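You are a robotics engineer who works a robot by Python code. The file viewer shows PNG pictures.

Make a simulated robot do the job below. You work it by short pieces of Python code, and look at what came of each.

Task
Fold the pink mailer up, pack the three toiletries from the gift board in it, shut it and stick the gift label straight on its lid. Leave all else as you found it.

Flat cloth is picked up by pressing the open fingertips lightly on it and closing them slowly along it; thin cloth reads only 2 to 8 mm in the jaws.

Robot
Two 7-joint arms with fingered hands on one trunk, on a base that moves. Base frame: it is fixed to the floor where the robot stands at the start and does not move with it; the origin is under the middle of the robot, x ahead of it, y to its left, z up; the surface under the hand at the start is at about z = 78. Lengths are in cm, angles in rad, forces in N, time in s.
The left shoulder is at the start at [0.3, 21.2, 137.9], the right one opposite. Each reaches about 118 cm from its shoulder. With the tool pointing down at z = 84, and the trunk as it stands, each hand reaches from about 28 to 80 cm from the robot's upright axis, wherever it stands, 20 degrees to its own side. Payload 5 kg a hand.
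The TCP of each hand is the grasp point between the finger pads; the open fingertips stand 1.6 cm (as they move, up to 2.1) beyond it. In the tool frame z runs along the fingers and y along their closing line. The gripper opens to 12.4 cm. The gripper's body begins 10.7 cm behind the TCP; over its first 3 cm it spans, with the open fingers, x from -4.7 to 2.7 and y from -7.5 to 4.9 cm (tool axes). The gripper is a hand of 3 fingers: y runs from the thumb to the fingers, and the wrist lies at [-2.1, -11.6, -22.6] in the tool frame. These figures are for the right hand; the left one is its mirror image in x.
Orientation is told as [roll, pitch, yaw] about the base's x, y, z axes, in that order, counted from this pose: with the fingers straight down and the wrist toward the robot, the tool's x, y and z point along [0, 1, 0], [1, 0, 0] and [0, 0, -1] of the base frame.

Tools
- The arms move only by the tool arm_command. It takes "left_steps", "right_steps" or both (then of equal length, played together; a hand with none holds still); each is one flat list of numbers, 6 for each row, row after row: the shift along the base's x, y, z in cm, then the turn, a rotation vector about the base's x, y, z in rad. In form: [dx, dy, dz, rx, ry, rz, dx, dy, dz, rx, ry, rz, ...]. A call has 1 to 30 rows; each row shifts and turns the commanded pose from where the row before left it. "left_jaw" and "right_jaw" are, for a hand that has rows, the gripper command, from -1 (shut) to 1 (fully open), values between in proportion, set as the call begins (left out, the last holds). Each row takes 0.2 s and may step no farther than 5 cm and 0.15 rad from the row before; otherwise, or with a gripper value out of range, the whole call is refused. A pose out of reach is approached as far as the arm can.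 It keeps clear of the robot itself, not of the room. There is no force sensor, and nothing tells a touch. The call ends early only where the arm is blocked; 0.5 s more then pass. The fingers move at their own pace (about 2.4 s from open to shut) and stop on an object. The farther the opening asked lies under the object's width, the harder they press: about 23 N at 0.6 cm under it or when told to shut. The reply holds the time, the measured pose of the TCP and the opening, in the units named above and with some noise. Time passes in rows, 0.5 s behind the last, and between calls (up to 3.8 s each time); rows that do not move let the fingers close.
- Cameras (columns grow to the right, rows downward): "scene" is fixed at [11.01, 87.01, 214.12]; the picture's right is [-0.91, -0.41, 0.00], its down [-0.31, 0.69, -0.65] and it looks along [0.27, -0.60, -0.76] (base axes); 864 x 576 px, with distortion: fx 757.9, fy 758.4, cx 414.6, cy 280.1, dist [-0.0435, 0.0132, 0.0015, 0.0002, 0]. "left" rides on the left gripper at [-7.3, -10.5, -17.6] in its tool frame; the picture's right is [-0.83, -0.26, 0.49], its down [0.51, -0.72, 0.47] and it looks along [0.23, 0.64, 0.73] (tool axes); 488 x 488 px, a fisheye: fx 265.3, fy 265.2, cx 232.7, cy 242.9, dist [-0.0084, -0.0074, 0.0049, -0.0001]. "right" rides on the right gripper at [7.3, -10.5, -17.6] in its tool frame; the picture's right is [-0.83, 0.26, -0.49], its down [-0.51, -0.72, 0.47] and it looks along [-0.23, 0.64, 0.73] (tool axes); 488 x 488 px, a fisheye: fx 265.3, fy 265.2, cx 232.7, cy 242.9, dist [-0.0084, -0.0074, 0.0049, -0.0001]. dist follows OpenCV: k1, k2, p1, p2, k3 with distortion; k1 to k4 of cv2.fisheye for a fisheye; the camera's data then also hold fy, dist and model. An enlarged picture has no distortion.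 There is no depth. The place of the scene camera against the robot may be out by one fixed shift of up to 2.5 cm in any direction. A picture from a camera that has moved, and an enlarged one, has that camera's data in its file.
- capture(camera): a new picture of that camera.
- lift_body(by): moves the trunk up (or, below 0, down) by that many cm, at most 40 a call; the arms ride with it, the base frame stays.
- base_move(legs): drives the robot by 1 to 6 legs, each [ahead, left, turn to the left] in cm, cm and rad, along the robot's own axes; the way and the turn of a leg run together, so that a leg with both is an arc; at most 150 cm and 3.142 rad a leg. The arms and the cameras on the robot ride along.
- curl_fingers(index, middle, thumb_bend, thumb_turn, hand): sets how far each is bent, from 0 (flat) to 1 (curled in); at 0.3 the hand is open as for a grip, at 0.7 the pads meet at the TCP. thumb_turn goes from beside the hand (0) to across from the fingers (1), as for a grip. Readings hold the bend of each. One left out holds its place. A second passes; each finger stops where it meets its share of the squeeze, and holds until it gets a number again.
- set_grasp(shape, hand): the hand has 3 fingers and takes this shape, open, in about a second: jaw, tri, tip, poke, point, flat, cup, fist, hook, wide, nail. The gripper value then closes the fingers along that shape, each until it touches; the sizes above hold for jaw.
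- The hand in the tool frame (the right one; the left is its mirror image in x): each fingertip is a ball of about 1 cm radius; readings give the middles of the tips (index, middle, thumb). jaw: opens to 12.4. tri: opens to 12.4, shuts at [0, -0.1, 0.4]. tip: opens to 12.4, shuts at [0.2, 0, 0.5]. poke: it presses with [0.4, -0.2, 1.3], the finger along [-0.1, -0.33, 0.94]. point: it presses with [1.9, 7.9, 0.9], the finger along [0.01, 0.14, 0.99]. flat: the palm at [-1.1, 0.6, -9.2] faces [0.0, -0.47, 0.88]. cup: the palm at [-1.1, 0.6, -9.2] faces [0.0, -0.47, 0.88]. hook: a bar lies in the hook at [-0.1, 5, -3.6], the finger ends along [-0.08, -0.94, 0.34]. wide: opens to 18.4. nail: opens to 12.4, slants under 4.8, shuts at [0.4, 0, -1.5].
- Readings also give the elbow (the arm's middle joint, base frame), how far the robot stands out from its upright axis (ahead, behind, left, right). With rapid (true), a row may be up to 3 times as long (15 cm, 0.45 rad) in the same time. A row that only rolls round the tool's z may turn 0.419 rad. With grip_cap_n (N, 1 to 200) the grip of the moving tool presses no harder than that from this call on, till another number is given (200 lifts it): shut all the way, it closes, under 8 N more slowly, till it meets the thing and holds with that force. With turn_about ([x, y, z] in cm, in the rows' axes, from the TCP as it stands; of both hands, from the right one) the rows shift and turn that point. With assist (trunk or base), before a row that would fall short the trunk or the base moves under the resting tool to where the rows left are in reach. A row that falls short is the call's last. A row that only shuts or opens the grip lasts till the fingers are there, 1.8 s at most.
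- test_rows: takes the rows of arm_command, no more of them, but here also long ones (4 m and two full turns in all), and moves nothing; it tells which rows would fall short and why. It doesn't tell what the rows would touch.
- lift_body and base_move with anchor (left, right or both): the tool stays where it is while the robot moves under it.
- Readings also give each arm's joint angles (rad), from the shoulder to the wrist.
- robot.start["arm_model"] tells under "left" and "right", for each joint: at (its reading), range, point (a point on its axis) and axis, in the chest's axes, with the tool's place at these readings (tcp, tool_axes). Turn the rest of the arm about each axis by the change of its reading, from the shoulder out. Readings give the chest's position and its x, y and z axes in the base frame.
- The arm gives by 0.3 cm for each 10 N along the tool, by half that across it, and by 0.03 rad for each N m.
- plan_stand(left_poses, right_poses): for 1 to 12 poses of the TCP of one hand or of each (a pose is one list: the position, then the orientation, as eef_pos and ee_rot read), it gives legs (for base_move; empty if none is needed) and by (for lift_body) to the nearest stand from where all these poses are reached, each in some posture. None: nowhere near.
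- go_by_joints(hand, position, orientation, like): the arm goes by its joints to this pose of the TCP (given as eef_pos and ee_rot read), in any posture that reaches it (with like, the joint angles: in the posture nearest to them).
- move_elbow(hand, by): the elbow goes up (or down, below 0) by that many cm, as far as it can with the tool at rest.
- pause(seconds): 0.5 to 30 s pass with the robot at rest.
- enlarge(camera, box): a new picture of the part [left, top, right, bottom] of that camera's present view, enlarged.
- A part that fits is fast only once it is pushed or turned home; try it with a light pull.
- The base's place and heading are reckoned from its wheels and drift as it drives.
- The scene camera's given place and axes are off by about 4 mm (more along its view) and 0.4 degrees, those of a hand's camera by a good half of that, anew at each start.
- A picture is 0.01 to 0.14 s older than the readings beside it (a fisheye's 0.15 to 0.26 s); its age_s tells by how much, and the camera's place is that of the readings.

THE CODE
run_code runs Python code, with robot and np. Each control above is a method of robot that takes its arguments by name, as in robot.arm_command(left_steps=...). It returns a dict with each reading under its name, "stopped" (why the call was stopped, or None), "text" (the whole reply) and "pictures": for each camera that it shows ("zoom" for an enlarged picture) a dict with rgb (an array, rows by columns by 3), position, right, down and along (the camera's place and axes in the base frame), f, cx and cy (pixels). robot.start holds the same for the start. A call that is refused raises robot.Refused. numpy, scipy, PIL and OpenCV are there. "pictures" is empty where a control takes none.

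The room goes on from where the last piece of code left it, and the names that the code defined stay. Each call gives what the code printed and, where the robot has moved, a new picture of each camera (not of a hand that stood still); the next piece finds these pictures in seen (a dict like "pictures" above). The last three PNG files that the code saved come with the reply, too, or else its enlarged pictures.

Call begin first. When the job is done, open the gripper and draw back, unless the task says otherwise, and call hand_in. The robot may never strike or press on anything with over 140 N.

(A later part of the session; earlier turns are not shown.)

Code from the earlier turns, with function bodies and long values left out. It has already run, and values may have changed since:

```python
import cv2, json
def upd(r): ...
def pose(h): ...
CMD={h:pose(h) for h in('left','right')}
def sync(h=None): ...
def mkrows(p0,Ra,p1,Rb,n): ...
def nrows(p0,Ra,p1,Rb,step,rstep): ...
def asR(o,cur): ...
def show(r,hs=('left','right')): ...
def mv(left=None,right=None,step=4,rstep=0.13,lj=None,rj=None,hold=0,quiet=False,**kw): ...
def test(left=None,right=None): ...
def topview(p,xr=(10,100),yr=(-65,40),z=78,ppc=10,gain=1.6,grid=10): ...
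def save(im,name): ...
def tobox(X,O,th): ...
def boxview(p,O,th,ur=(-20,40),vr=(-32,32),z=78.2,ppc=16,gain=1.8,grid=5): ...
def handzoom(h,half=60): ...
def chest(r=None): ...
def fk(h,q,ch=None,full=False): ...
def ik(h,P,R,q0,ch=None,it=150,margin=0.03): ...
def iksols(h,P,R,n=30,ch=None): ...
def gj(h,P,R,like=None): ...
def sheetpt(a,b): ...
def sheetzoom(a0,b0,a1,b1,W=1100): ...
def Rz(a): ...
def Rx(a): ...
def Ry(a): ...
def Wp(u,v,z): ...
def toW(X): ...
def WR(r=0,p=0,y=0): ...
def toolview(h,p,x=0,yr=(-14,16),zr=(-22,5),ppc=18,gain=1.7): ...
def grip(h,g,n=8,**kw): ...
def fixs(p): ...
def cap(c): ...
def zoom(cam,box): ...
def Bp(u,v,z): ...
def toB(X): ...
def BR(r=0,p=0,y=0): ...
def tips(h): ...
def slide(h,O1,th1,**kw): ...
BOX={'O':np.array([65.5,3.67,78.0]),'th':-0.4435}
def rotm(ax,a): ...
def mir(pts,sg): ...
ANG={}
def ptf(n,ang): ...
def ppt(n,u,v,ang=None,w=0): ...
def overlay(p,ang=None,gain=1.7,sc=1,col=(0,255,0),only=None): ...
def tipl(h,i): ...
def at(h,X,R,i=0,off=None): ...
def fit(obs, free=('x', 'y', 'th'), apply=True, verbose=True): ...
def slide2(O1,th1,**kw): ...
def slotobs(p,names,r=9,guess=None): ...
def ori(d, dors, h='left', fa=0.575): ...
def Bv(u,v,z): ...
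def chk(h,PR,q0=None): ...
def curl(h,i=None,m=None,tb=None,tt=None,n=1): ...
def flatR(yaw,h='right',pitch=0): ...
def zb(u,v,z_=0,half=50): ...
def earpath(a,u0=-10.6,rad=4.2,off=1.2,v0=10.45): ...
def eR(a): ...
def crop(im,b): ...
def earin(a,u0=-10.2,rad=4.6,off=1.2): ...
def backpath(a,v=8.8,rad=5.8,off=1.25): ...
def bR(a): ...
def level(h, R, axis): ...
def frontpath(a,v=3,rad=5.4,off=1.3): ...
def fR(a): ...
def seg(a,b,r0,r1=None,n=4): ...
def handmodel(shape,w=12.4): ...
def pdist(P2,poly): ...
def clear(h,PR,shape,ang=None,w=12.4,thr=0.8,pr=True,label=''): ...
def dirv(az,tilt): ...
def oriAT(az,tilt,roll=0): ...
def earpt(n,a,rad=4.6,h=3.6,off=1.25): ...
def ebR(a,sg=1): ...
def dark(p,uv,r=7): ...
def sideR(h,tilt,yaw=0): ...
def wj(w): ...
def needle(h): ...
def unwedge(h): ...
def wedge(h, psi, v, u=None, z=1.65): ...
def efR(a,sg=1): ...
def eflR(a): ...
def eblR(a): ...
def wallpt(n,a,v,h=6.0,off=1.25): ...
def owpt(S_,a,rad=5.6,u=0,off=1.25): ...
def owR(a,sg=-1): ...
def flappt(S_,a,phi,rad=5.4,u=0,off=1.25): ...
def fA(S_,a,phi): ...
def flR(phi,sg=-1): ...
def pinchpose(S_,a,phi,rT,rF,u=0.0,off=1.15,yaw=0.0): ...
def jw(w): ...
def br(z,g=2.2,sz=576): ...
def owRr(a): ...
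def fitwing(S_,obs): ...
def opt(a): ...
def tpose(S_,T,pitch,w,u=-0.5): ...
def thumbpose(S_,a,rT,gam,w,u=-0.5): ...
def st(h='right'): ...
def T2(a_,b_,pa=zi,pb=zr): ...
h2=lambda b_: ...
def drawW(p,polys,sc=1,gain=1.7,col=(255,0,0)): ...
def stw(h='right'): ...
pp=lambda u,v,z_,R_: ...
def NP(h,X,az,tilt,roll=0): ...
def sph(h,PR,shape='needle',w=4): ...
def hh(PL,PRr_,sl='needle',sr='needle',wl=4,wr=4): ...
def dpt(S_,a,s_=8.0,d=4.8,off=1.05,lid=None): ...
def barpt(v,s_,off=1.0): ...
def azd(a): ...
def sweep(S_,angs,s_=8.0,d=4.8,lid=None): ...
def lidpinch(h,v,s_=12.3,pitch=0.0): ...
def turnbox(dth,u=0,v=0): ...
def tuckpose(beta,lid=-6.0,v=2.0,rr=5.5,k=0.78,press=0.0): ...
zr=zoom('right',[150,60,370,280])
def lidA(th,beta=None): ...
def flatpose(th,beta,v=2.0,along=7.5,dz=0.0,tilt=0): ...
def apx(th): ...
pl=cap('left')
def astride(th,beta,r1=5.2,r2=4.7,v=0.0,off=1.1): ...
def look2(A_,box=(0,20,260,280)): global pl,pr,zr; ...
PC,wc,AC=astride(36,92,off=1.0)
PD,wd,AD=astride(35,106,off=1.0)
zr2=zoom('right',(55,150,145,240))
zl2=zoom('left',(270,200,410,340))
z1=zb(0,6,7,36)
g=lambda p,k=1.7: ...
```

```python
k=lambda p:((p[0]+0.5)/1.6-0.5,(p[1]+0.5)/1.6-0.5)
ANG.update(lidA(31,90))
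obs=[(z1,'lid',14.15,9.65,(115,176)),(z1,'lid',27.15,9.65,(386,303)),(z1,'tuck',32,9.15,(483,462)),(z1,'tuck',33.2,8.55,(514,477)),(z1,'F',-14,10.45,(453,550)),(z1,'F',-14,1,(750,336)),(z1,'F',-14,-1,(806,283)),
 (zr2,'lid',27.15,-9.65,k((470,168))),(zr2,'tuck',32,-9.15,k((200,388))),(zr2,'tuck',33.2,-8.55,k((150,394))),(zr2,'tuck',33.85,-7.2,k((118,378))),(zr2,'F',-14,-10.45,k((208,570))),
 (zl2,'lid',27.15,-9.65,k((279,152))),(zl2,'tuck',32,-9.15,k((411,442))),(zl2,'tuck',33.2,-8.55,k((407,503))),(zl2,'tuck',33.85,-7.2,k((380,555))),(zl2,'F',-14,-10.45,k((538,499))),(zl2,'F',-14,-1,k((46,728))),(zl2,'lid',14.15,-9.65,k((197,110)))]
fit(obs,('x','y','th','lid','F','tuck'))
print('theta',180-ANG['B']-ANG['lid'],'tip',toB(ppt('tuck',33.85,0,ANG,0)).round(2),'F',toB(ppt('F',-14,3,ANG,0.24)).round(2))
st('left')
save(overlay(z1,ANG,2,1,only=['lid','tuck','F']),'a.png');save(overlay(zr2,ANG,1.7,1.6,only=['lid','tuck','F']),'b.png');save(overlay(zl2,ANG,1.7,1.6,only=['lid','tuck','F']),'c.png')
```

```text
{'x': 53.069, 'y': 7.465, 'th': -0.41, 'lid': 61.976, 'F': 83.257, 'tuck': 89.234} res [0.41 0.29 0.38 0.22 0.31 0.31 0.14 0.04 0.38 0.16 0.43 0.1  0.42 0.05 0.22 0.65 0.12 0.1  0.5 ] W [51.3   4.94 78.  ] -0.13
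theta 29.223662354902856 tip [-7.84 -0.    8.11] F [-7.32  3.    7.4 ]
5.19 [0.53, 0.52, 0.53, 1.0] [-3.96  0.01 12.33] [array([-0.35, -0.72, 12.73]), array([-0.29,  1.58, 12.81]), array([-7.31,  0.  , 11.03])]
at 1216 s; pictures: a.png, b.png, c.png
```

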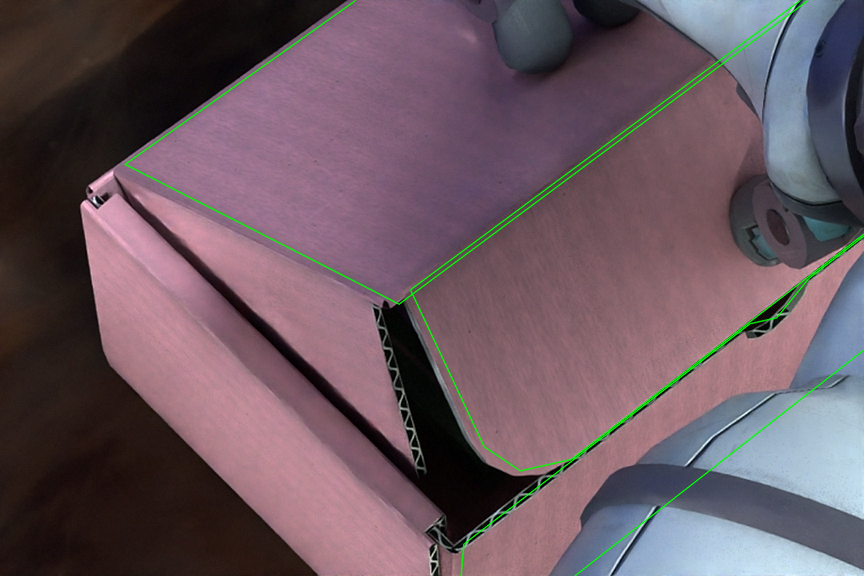

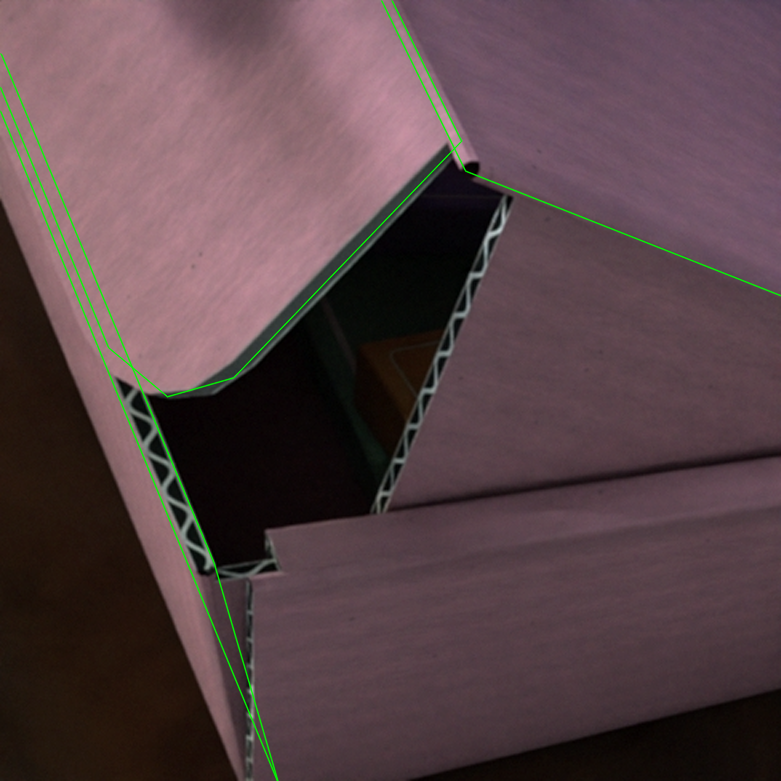

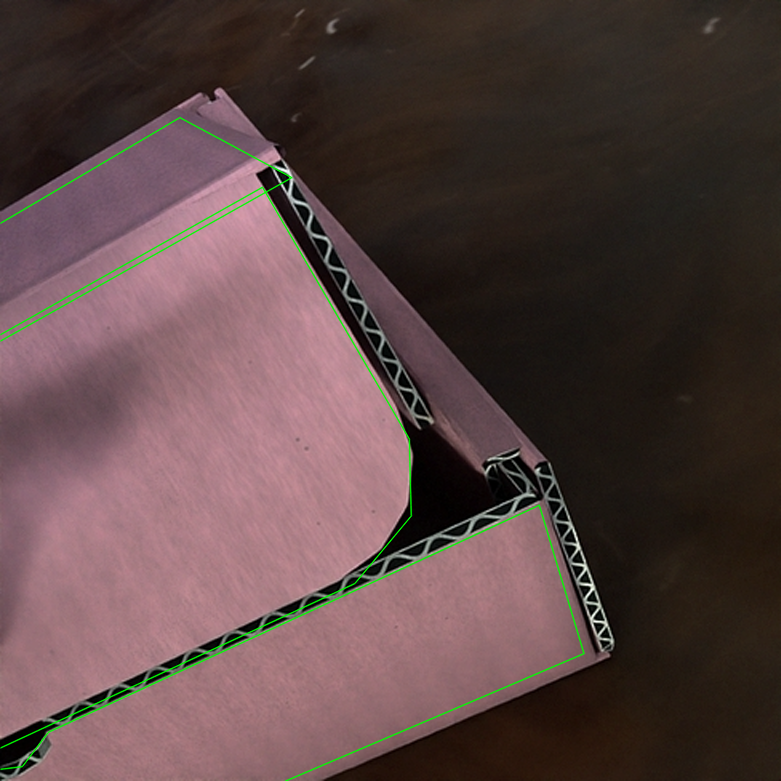

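```python
Rb=rotm(Bv(0,1,0),np.radians(10))@BR(0,0,np.radians(83.6))
print(Rb[:,2]@Bv(1,0,0), Rb[:,2])
w_b=6.0
mid=np.array([0.45,0,0.45])
def back(u,z=5.8,v=0): return (Bp(u,v,z)-Rb@mid,Rb)
WB=[(Bp(6,-22,15),BR(0,0,0.9)),(Bp(11,-12,13),Rb),back(10.5,10),back(9.2)]
print(test(right=WB+[back(8.0)])['text'])
for w in WB+[back(8.0)]:
    print(hh(CMD['left'],w,'jaw','jaw',5.2,w_b)); clear('right',w,'jaw',ANG,w=w_b,thr=1.0)
chk('right',back(8.0))
```

```text
-0.17364817766693033 [-0.16  0.07 -0.98]
every row is in reach
right fingertips at the last pose, as now bent (base frame): [[61.0, 6.5, 84.0], [63.2, 5.4, 83.6], [59.2, 1.5, 84.1]]
every row is in reach
right fingertips at the last pose, as now bent (base frame): [[61.0, 6.5, 84.0], [63.2, 5.4, 83.6], [59.2, 1.5, 84.1]]
(17.2, 'index', 'index')
 []
(11.0, 'index', 'index')
 []
(9.4, 'middle', 'index')
 []
(8.3, 'middle', 'palm')
 []
(7.1, 'middle', 'palm')
 [('index', 'B', 0.03), ('index', 'lid', 0.39), ('thumb', 'B', -0.06), ('thumb', 'lid', 0.24)]
right e 0.0 q [ 0.86  0.47 -0.74  1.28  1.35 -1.34 -0.86] mg 0.67 elbow [-24.81 -34.46  28.28] wrist [ 13.26 -11.8   28.23]
at 1216 s; pictures: scene
```

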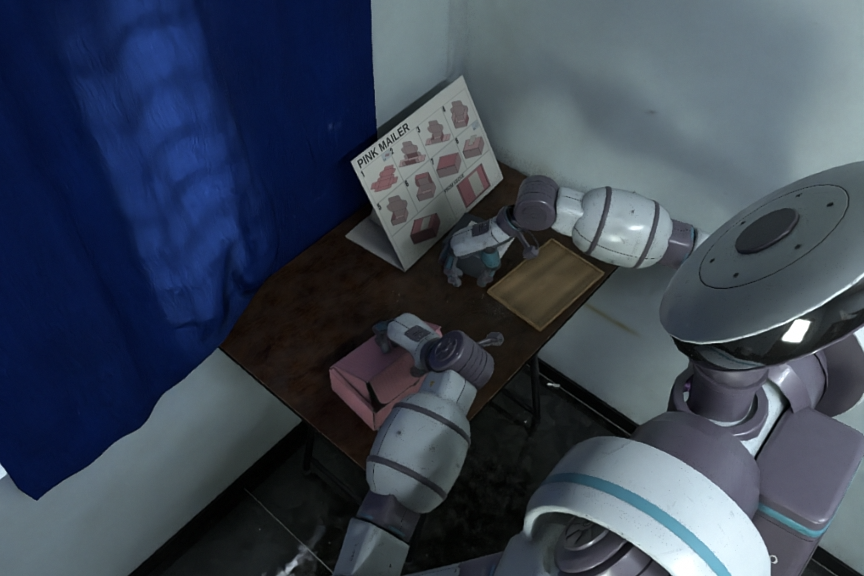

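```python
r=mv(right=WB,step=2.5,rj=jw(w_b),hold=1,quiet=True)
st('right')
s=cap('scene'); z1=zb(4,2,7,45); pr=cap('right')
save(overlay(z1,ANG,2,1,only=['B','F']),'a.png'); save(overlay(pr,ANG,1.6,2,only=['B','lid']),'b.png')
```

```text
5.95 [0.51, 0.51, 0.51, 1.0] [ 9.62 -0.1   6.42] [array([9.04, 3.95, 6.04]), array([11.53,  3.65,  5.66]), array([ 9.16, -4.14,  6.11])]
at 1219 s; pictures: scene, right, a.png, b.png
```

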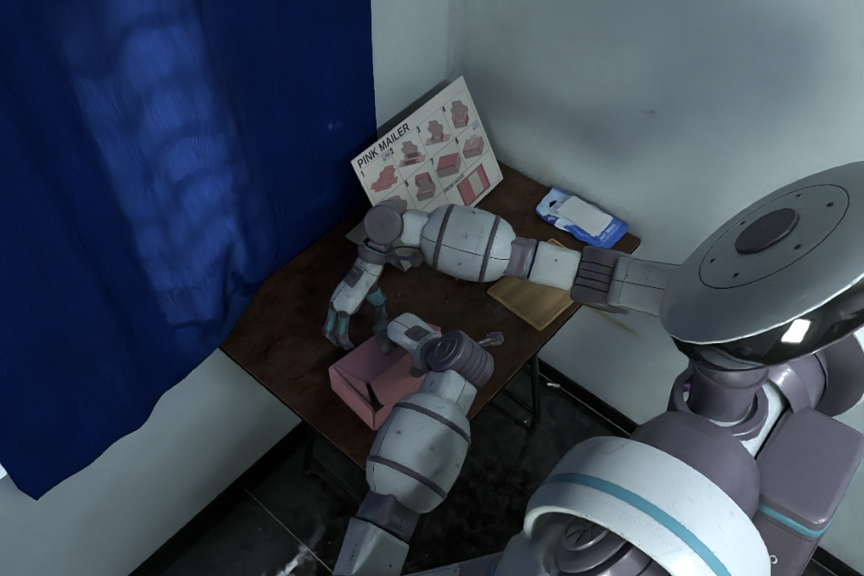

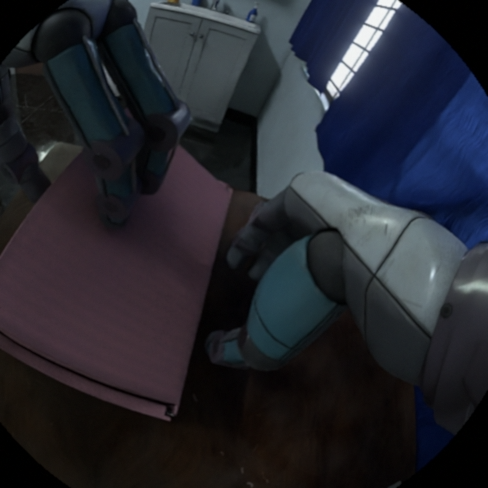

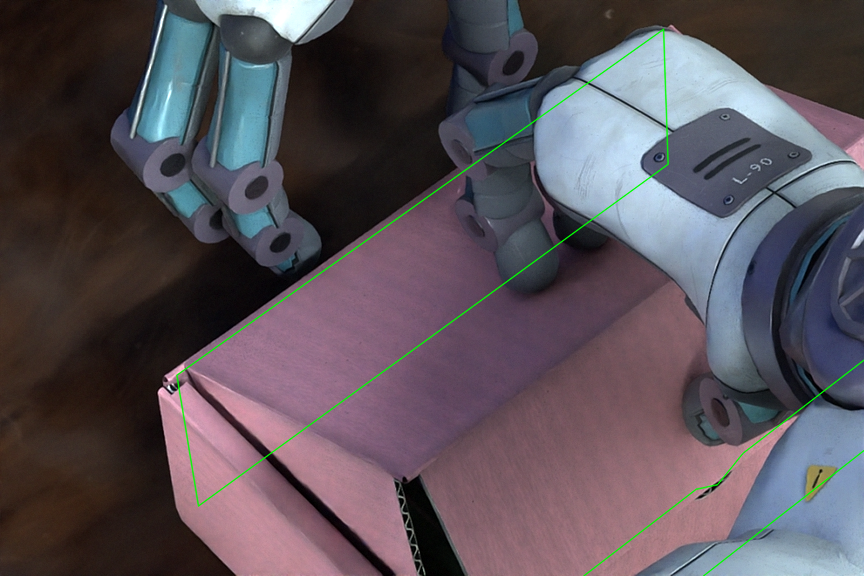

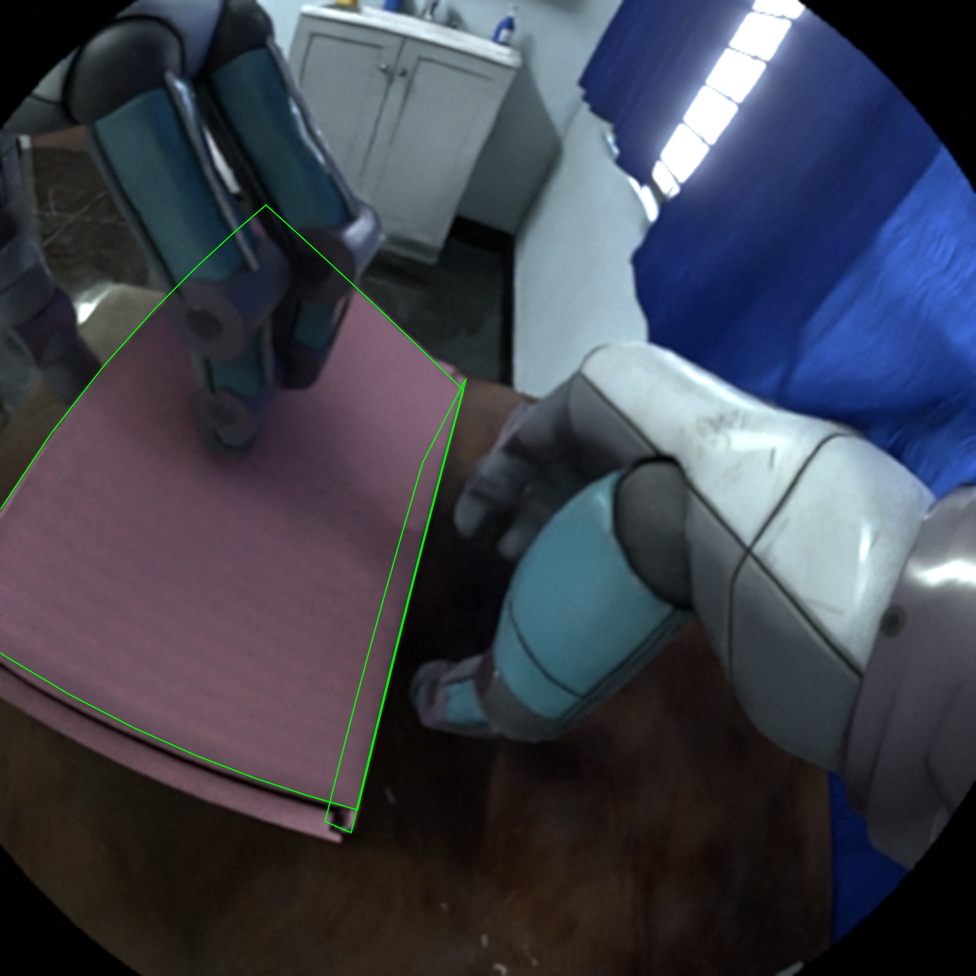

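```python
r=mv(right=[back(8.1),back(7.15)],step=0.3,hold=1,quiet=True)
st('right'); st('left')
def look3():
    global s,z1,zl2,pl
    s=cap('scene'); z1=zb(0,5,7,36); pl=cap('left'); zl2=zoom('left',(270,200,410,340))
    save(g(z1,2),'a.png'); save(cv2.resize(g(zl2),None,fx=1.6,fy=1.6),'c.png')
look3()
```

```text
6.05 [0.51, 0.51, 0.51, 1.0] [ 7.6  -0.29  6.4 ] [array([7.09, 3.67, 6.04]), array([9.51, 3.46, 5.64]), array([ 7.24, -4.35,  6.04])]
5.37 [0.53, 0.52, 0.52, 1.0] [-4.   -0.03 12.31] [array([-0.38, -0.75, 12.69]), array([-0.28,  1.57, 12.73]), array([-7.72, -0.13, 10.9 ])]
at 1222 s; pictures: scene, right, left, a.png, c.png
```

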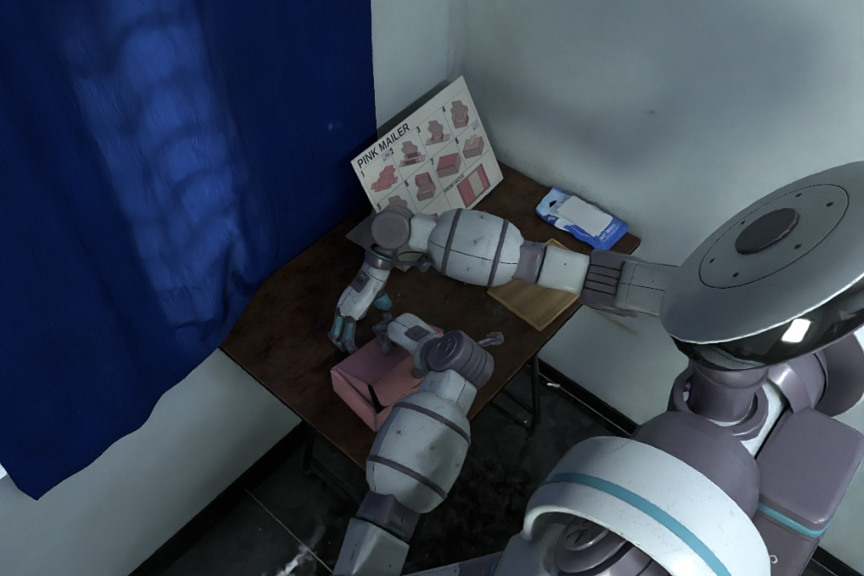

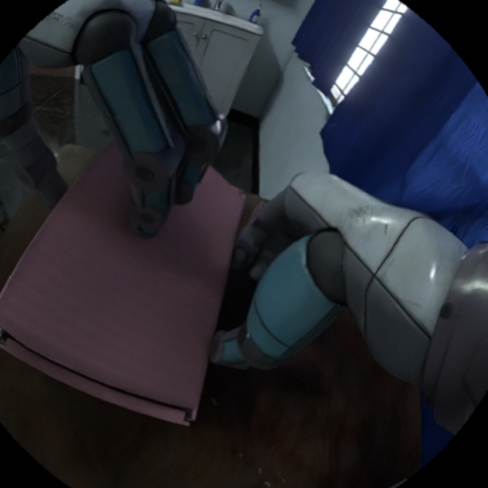

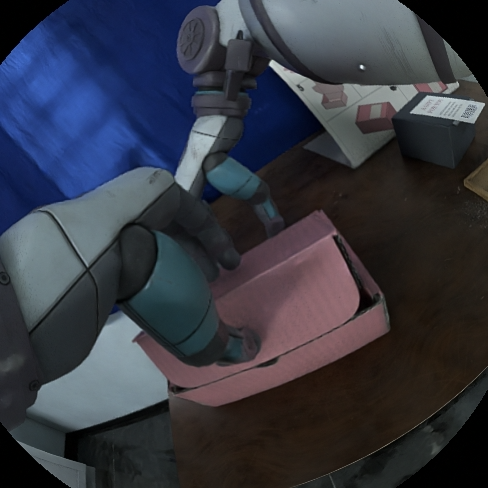

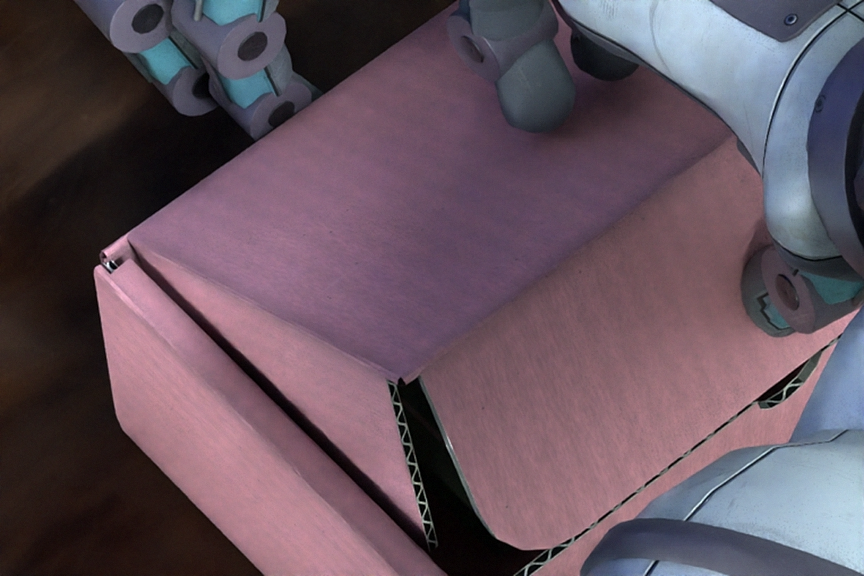

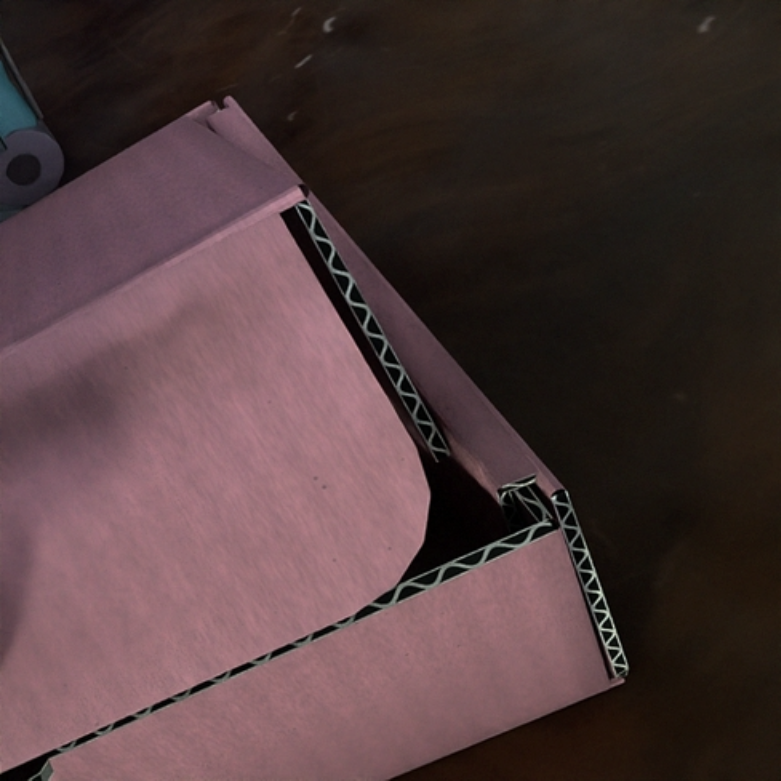

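```python
r=upd(robot.curl_fingers(hand='left',thumb_bend=0.58))
st('left'); st('right')
look3()
```

```text
5.25 [0.52, 0.52, 0.58, 1.0] [-4.    0.03 12.28] [array([-0.32, -0.79, 12.72]), array([-0.29,  1.62, 12.72]), array([-6.75, -0.01, 11.07])]
6.05 [0.51, 0.51, 0.5, 1.0] [ 7.62 -0.3   6.39] [array([7.11, 3.71, 5.94]), array([9.54, 3.46, 5.62]), array([ 7.21, -4.36,  6.18])]
at 1223 s; pictures: scene, a.png, c.png
```

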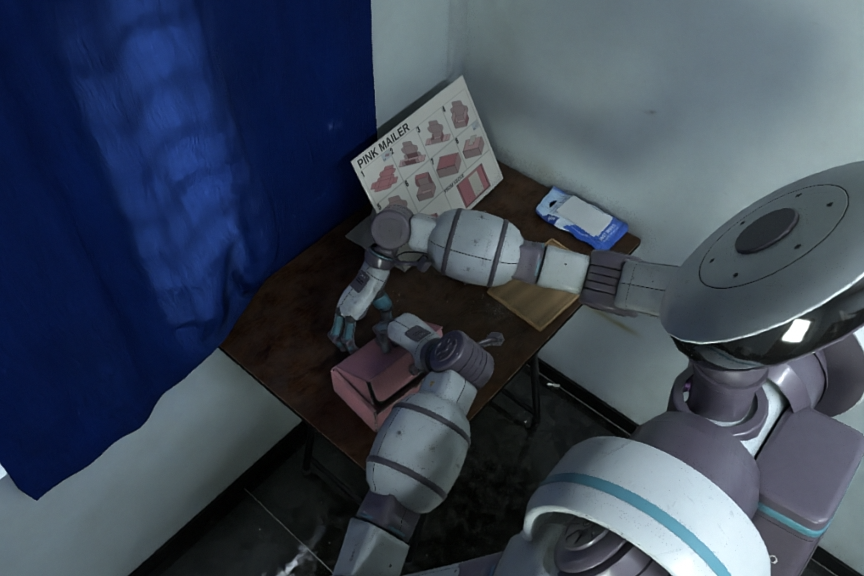

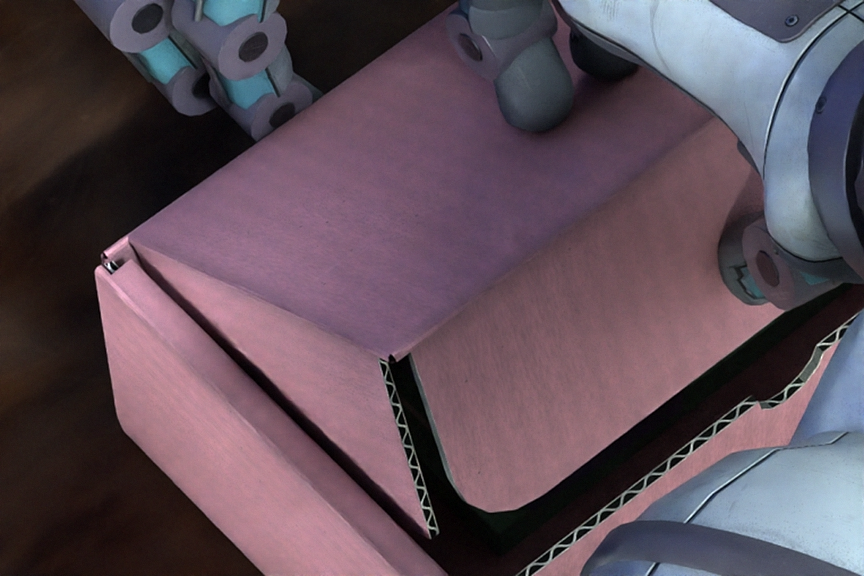

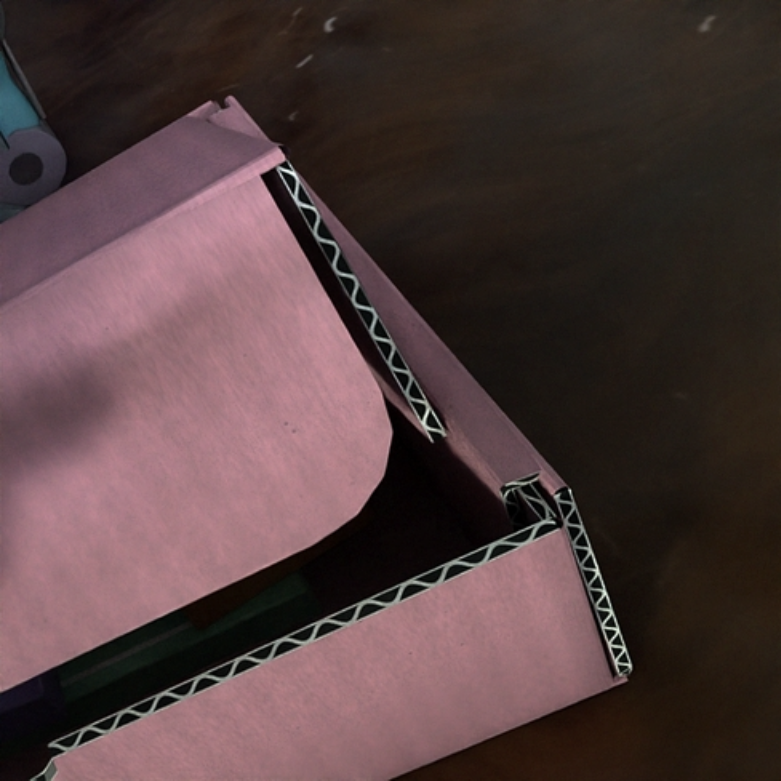

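```python
ANG.update(lidA(31,102))
obs=[(z1,'lid',14.15,9.65,(130,238)),(z1,'lid',27.15,9.65,(394,358)),(z1,'tuck',32,9.15,(450,483)),(z1,'tuck',33.2,8.55,(473,510)),(z1,'tuck',33.85,7.2,(508,512)),(z1,'F',-14,1,(755,405)),(z1,'F',-14,-1,(820,352)),
 (zl2,'lid',27.15,-9.65,k((283,154))),(zl2,'tuck',32,-9.15,k((391,408))),(zl2,'tuck',33.2,-8.55,k((388,470))),(zl2,'tuck',33.85,-7.2,k((358,514))),(zl2,'F',-14,-10.45,k((555,525))),(zl2,'F',-14,-1,k((54,752))),(zl2,'lid',14.15,-9.65,k((208,116)))]
fit(obs,('x','y','th','lid','tuck'))
th0=180-ANG['B']-ANG['lid']
print('theta',th0,'tip',toB(ppt('tuck',33.85,0,ANG,0)).round(2),'F',toB(ppt('F',-14,3,ANG,0.24)).round(2)); st('left')
def abouthinge(PR,d):
    Hc=Bp(6.86,0,7.57); Rr=rotm(Bv(0,1,0),-np.radians(d))
    return (Hc+Rr@(PR[0]-Hc),Rr@PR[1])
PL0=CMD['left']
for d in (5,8,10,11):
    P_=abouthinge(PL0,d); A_={**ANG,'lid':ANG['lid']+d}
    print(d,toB(P_[0]+P_[1]@tipl('left',2)).round(2),'tip',toB(ppt('tuck',33.85,0,A_,0)).round(2)); clear('left',P_,'jaw',A_,w=3.8,thr=0.8)
```

```text
{'x': 52.646, 'y': 7.742, 'th': -0.425, 'lid': 60.352, 'tuck': 106.408} res [0.29 0.09 0.04 0.25 0.73 0.22 0.07 0.33 0.09 0.14 0.68 0.13 0.06 0.44] W [50.82  5.08 78.  ] -0.145
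theta 30.847929097142185 tip [-5.98 -0.    7.75] F [-7.32  3.    7.4 ]
5.25 [0.52, 0.52, 0.58, 1.0] [-3.5  -0.1  12.28] [array([ 0.19, -0.87, 12.72]), array([ 0.19,  1.54, 12.72]), array([-6.25, -0.19, 11.07])]
5 [-6.64 -0.14  9.96] tip [-5.94  0.    6.63]
 [('index', 'lid', -0.85), ('middle', 'lid', -0.85), ('thumb', 'tuck', 0.16)]
8 [-6.75 -0.14  9.25] tip [-5.88 -0.    5.96]
 [('index', 'lid', -0.85), ('middle', 'lid', -0.85), ('thumb', 'tuck', 0.16)]
10 [-6.8  -0.14  8.77] tip [-5.81 -0.    5.52]
 [('index', 'lid', -0.85), ('middle', 'lid', -0.85), ('thumb', 'F', 0.51), ('thumb', 'tuck', 0.16)]
11 [-6.82 -0.14  8.53] tip [-5.77  0.    5.29]
 [('index', 'lid', -0.85), ('middle', 'lid', -0.85), ('thumb', 'F', 0.32), ('thumb', 'tuck', 0.16)]
at 1223 s; pictures: none, as the robot has not moved
```

```python
r=mv(left=[abouthinge(PL0,d) for d in (3,6,8.5,10.3)],step=0.5,hold=1,quiet=True)
st('left'); st('right')
look3()
```

```text
5.21 [0.52, 0.52, 0.56, 1.0] [-4.23 -0.25 10.46] [array([-0.67, -1.  , 11.53]), array([-0.65,  1.43, 11.57]), array([-6.73, -0.34,  8.8 ])]
6.09 [0.51, 0.51, 0.52, 1.0] [ 8.08 -0.28  6.41] [array([7.56, 3.76, 5.96]), array([9.93, 3.51, 5.64]), array([ 7.65, -4.37,  6.1 ])]
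at 1224 s; pictures: scene, left, a.png, c.png
```

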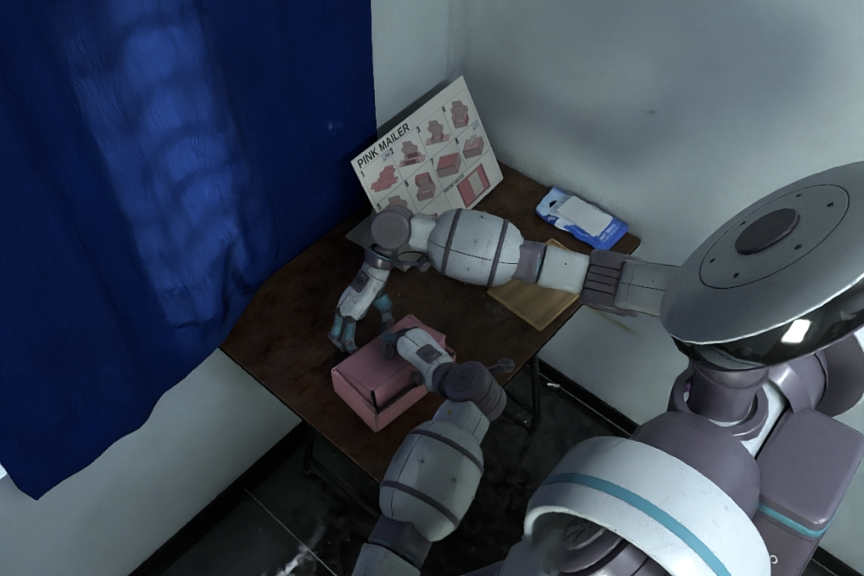

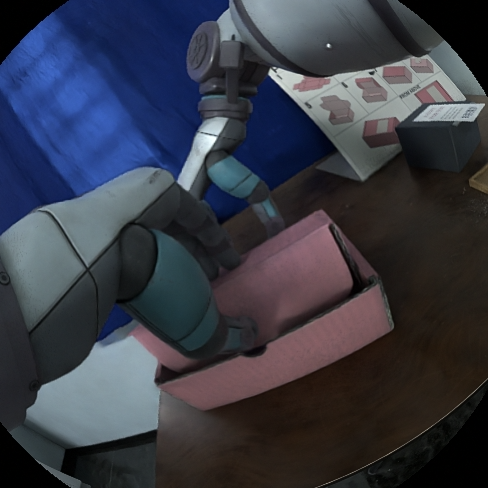

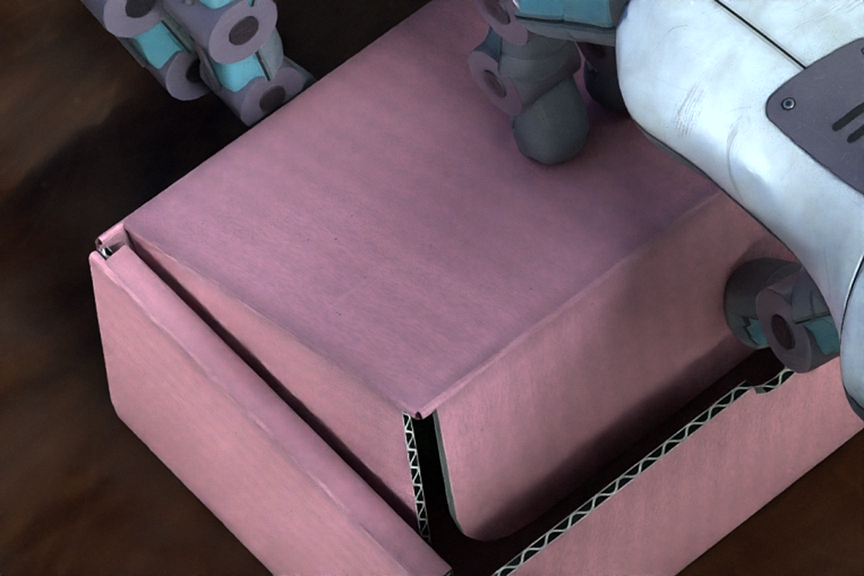

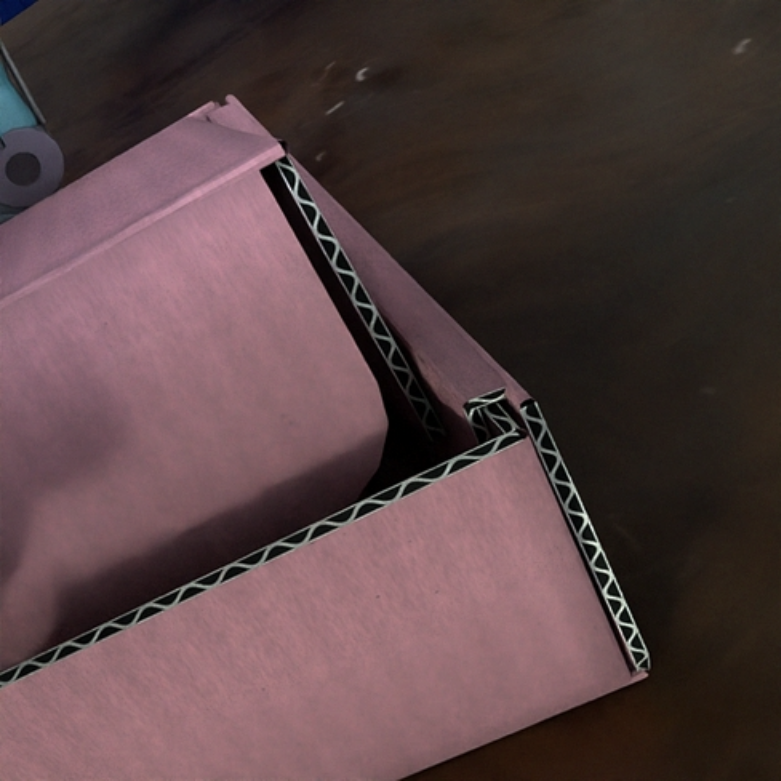

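```python
r=upd(robot.curl_fingers(hand='left',thumb_bend=0.52)); st('left')
ft=tipl('left',(0,1)); P_,R_=CMD['left']; C_=P_+R_@ft
R2=rotm(Bv(0,1,0),np.radians(18))@R_
r=mv(left=(C_+Bv(0,0,-0.15)-R2@ft,R2),step=0.6,rstep=0.06,quiet=True); st('left')
r=upd(robot.curl_fingers(hand='left',thumb_bend=0.40)); st('left')
look3()
```

```text
6.03 [0.52, 0.52, 0.53, 1.0] [-4.4  -0.03 10.39] [array([-0.83, -0.78, 11.46]), array([-0.81,  1.65, 11.5 ]), array([-7.57, -0.12,  8.43])]
6.02 [0.52, 0.51, 0.52, 1.0] [-4.32 -0.12 11.38] [array([-0.6 , -0.87, 11.32]), array([-0.41,  1.53, 11.51]), array([-7.94, -0.22, 10.47])]
8.0 [0.52, 0.51, 0.39, 1.0] [-4.31 -0.13 11.38] [array([-0.58, -0.87, 11.32]), array([-0.4 ,  1.53, 11.52]), array([-9.97,  0.12, 10.22])]
at 1228 s; pictures: scene, left, a.png, c.png
```

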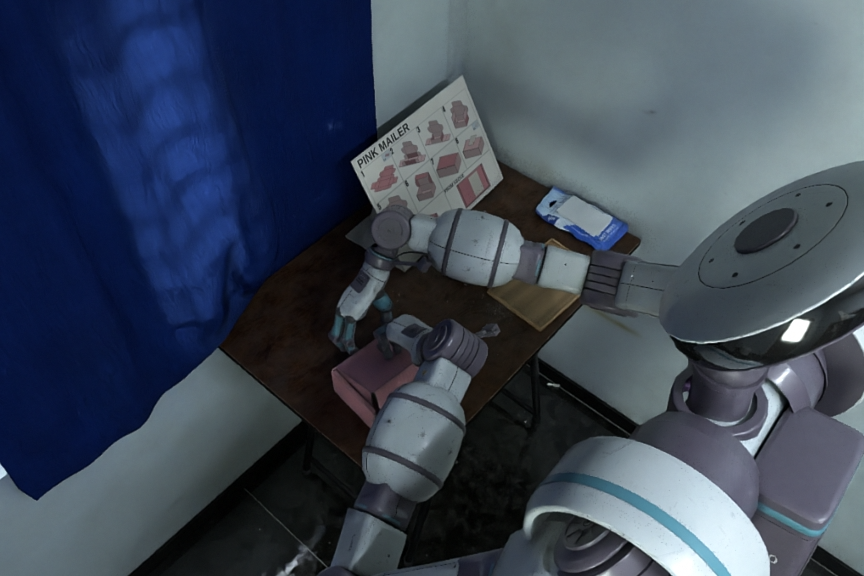

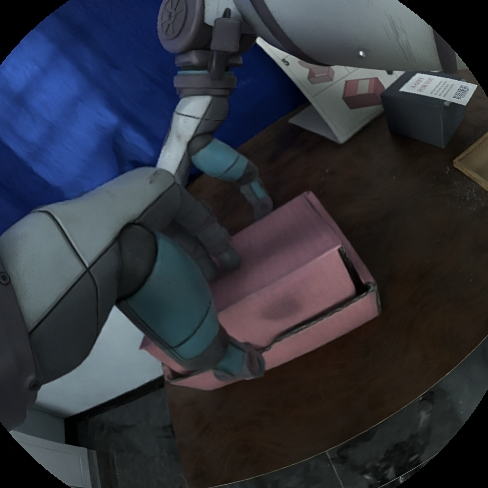

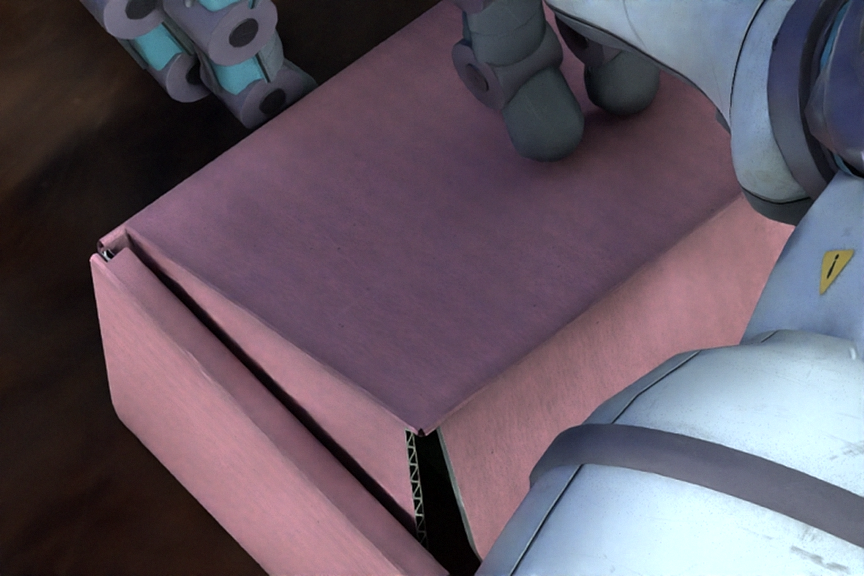

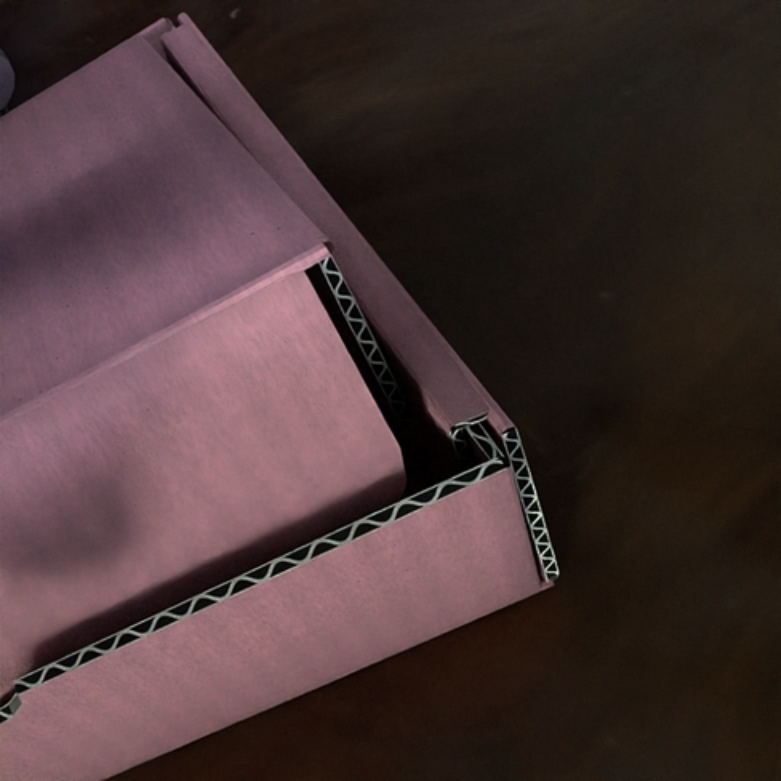

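```python
r=mv(right=[back(9.5),back(10.5,11),(Bp(11,-12,13),Rb),(Bp(6,-22,13),BR(0,0,0.9)),(Bp(3,-22,9),BR(0,0,0.9))],step=3,quiet=True)
P_,R_=CMD['left']; ft=tipl('left',(0,1)); C0=P_+R_@ft
def arcpt(C0,d):
    Hc=Bp(6.86,0,7.57); return Hc+rotm(Bv(0,1,0),-np.radians(d))@(C0-Hc)
print(toB(C0),[toB(arcpt(C0,d)).round(2) for d in (5,10,15,19)])
r=mv(left=[(arcpt(C0,d)-R_@ft,R_) for d in (5,10,15)],step=0.4,hold=1,quiet=True); st('left')
def look4(box=(0,100,260,360)):
    global s,z1,zl2,pl,zr
    s=cap('scene'); z1=zb(0,3,6,45); zl2=zoom('left',(250,170,410,330)); zr=zoom('right',box)
    save(g(z1,2),'a.png'); save(cv2.resize(g(zr),None,fx=1.6,fy=1.6),'b.png'); save(cv2.resize(g(zl2),None,fx=1.6,fy=1.6),'c.png')
look4()
```

```text
[-0.72  0.39 11.34] [array([-1.02,  0.39, 10.67]), array([-1.26,  0.39,  9.97]), array([-1.43,  0.39,  9.25]), array([-1.53,  0.39,  8.67])]
8.0 [0.52, 0.51, 0.39, 1.0] [-5.12 -0.17  9.22] [array([-1.4 , -0.91,  9.17]), array([-1.22,  1.58,  9.26]), array([-10.78,   0.08,   8.05])]
at 1233 s; pictures: scene, right, left, a.png, b.png, c.png
```

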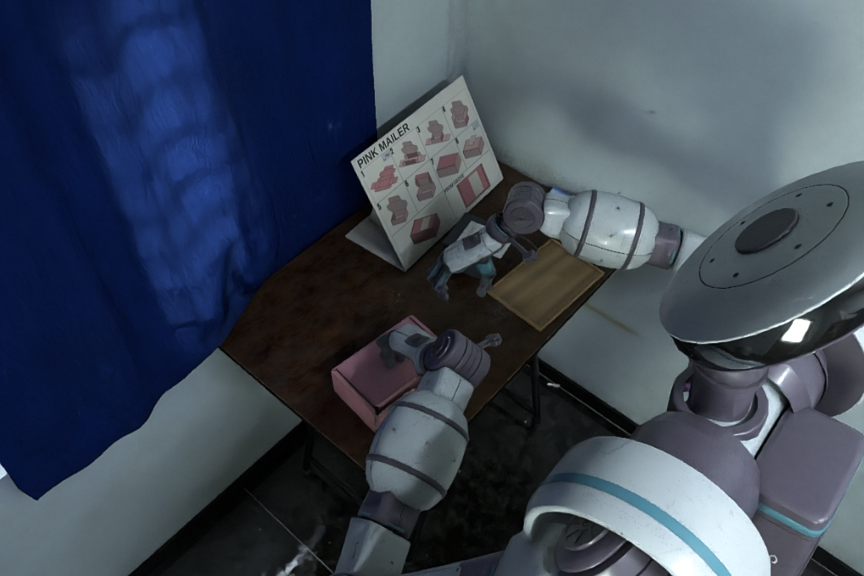

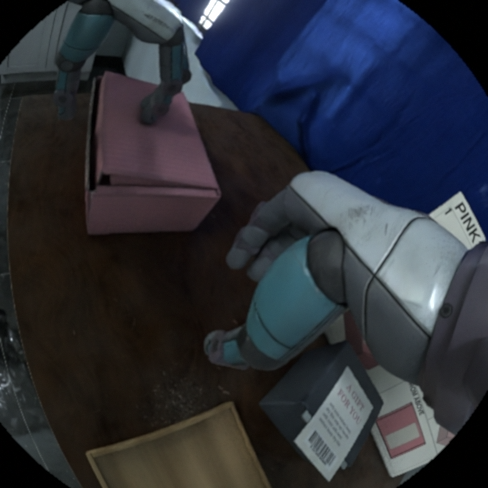

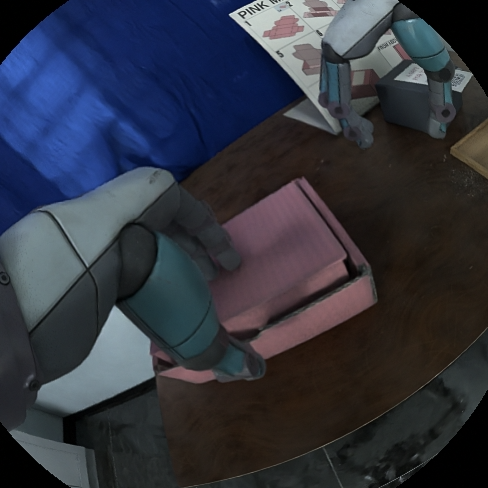

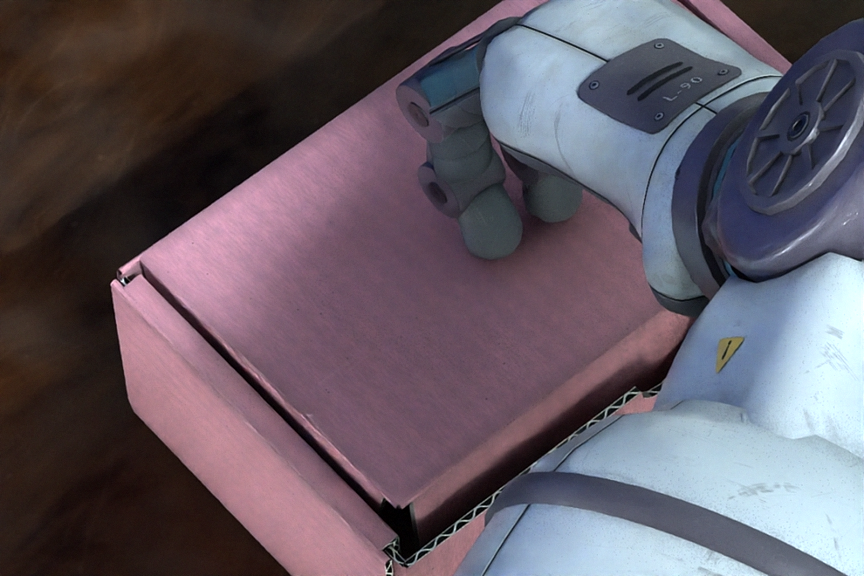

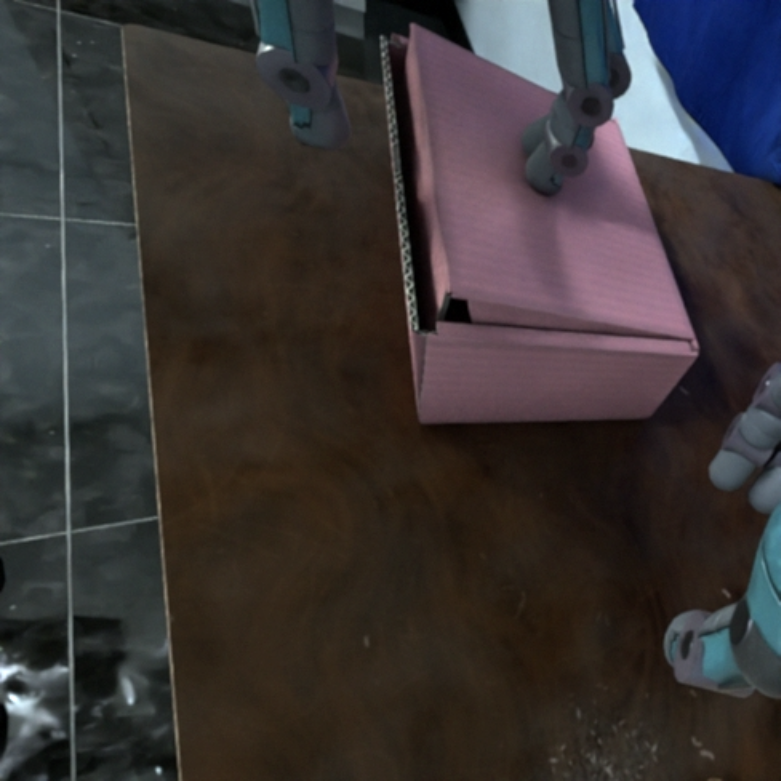

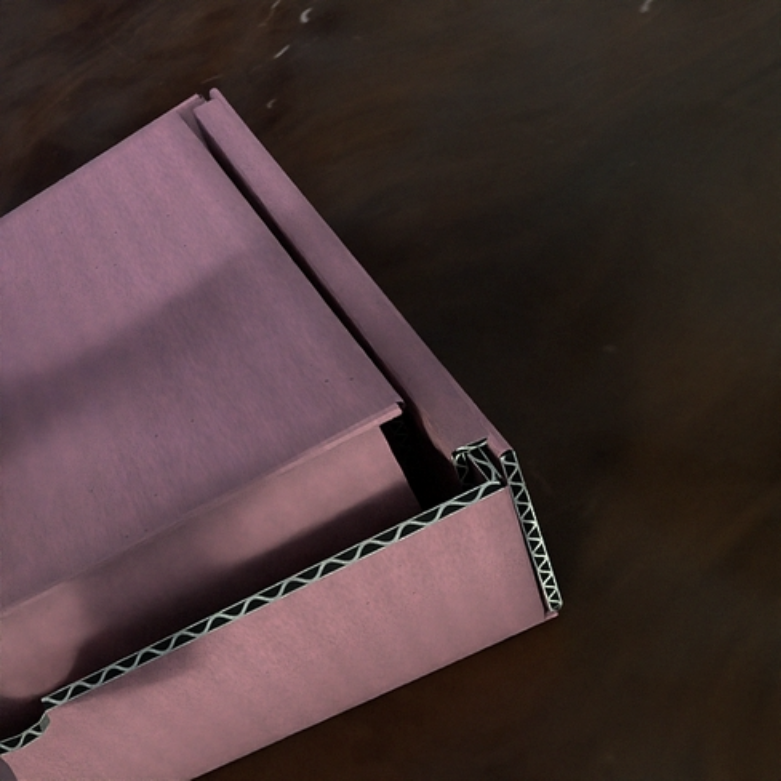

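```python
r=mv(left=[(arcpt(C0,d)-R_@ft,R_) for d in (19,22.5)],step=0.3,hold=3,quiet=True); st('left'); print(toB(arcpt(C0,22.5)))
look4((50,50,250,250))
```

```text
8.03 [0.52, 0.51, 0.39, 1.0] [-5.29 -0.1   8.38] [array([-1.57, -0.85,  8.36]), array([-1.45,  1.49,  8.39]), array([-10.95,   0.14,   7.17])]
[-1.58  0.39  8.15]
at 1235 s; pictures: scene, left, a.png, b.png, c.png
```

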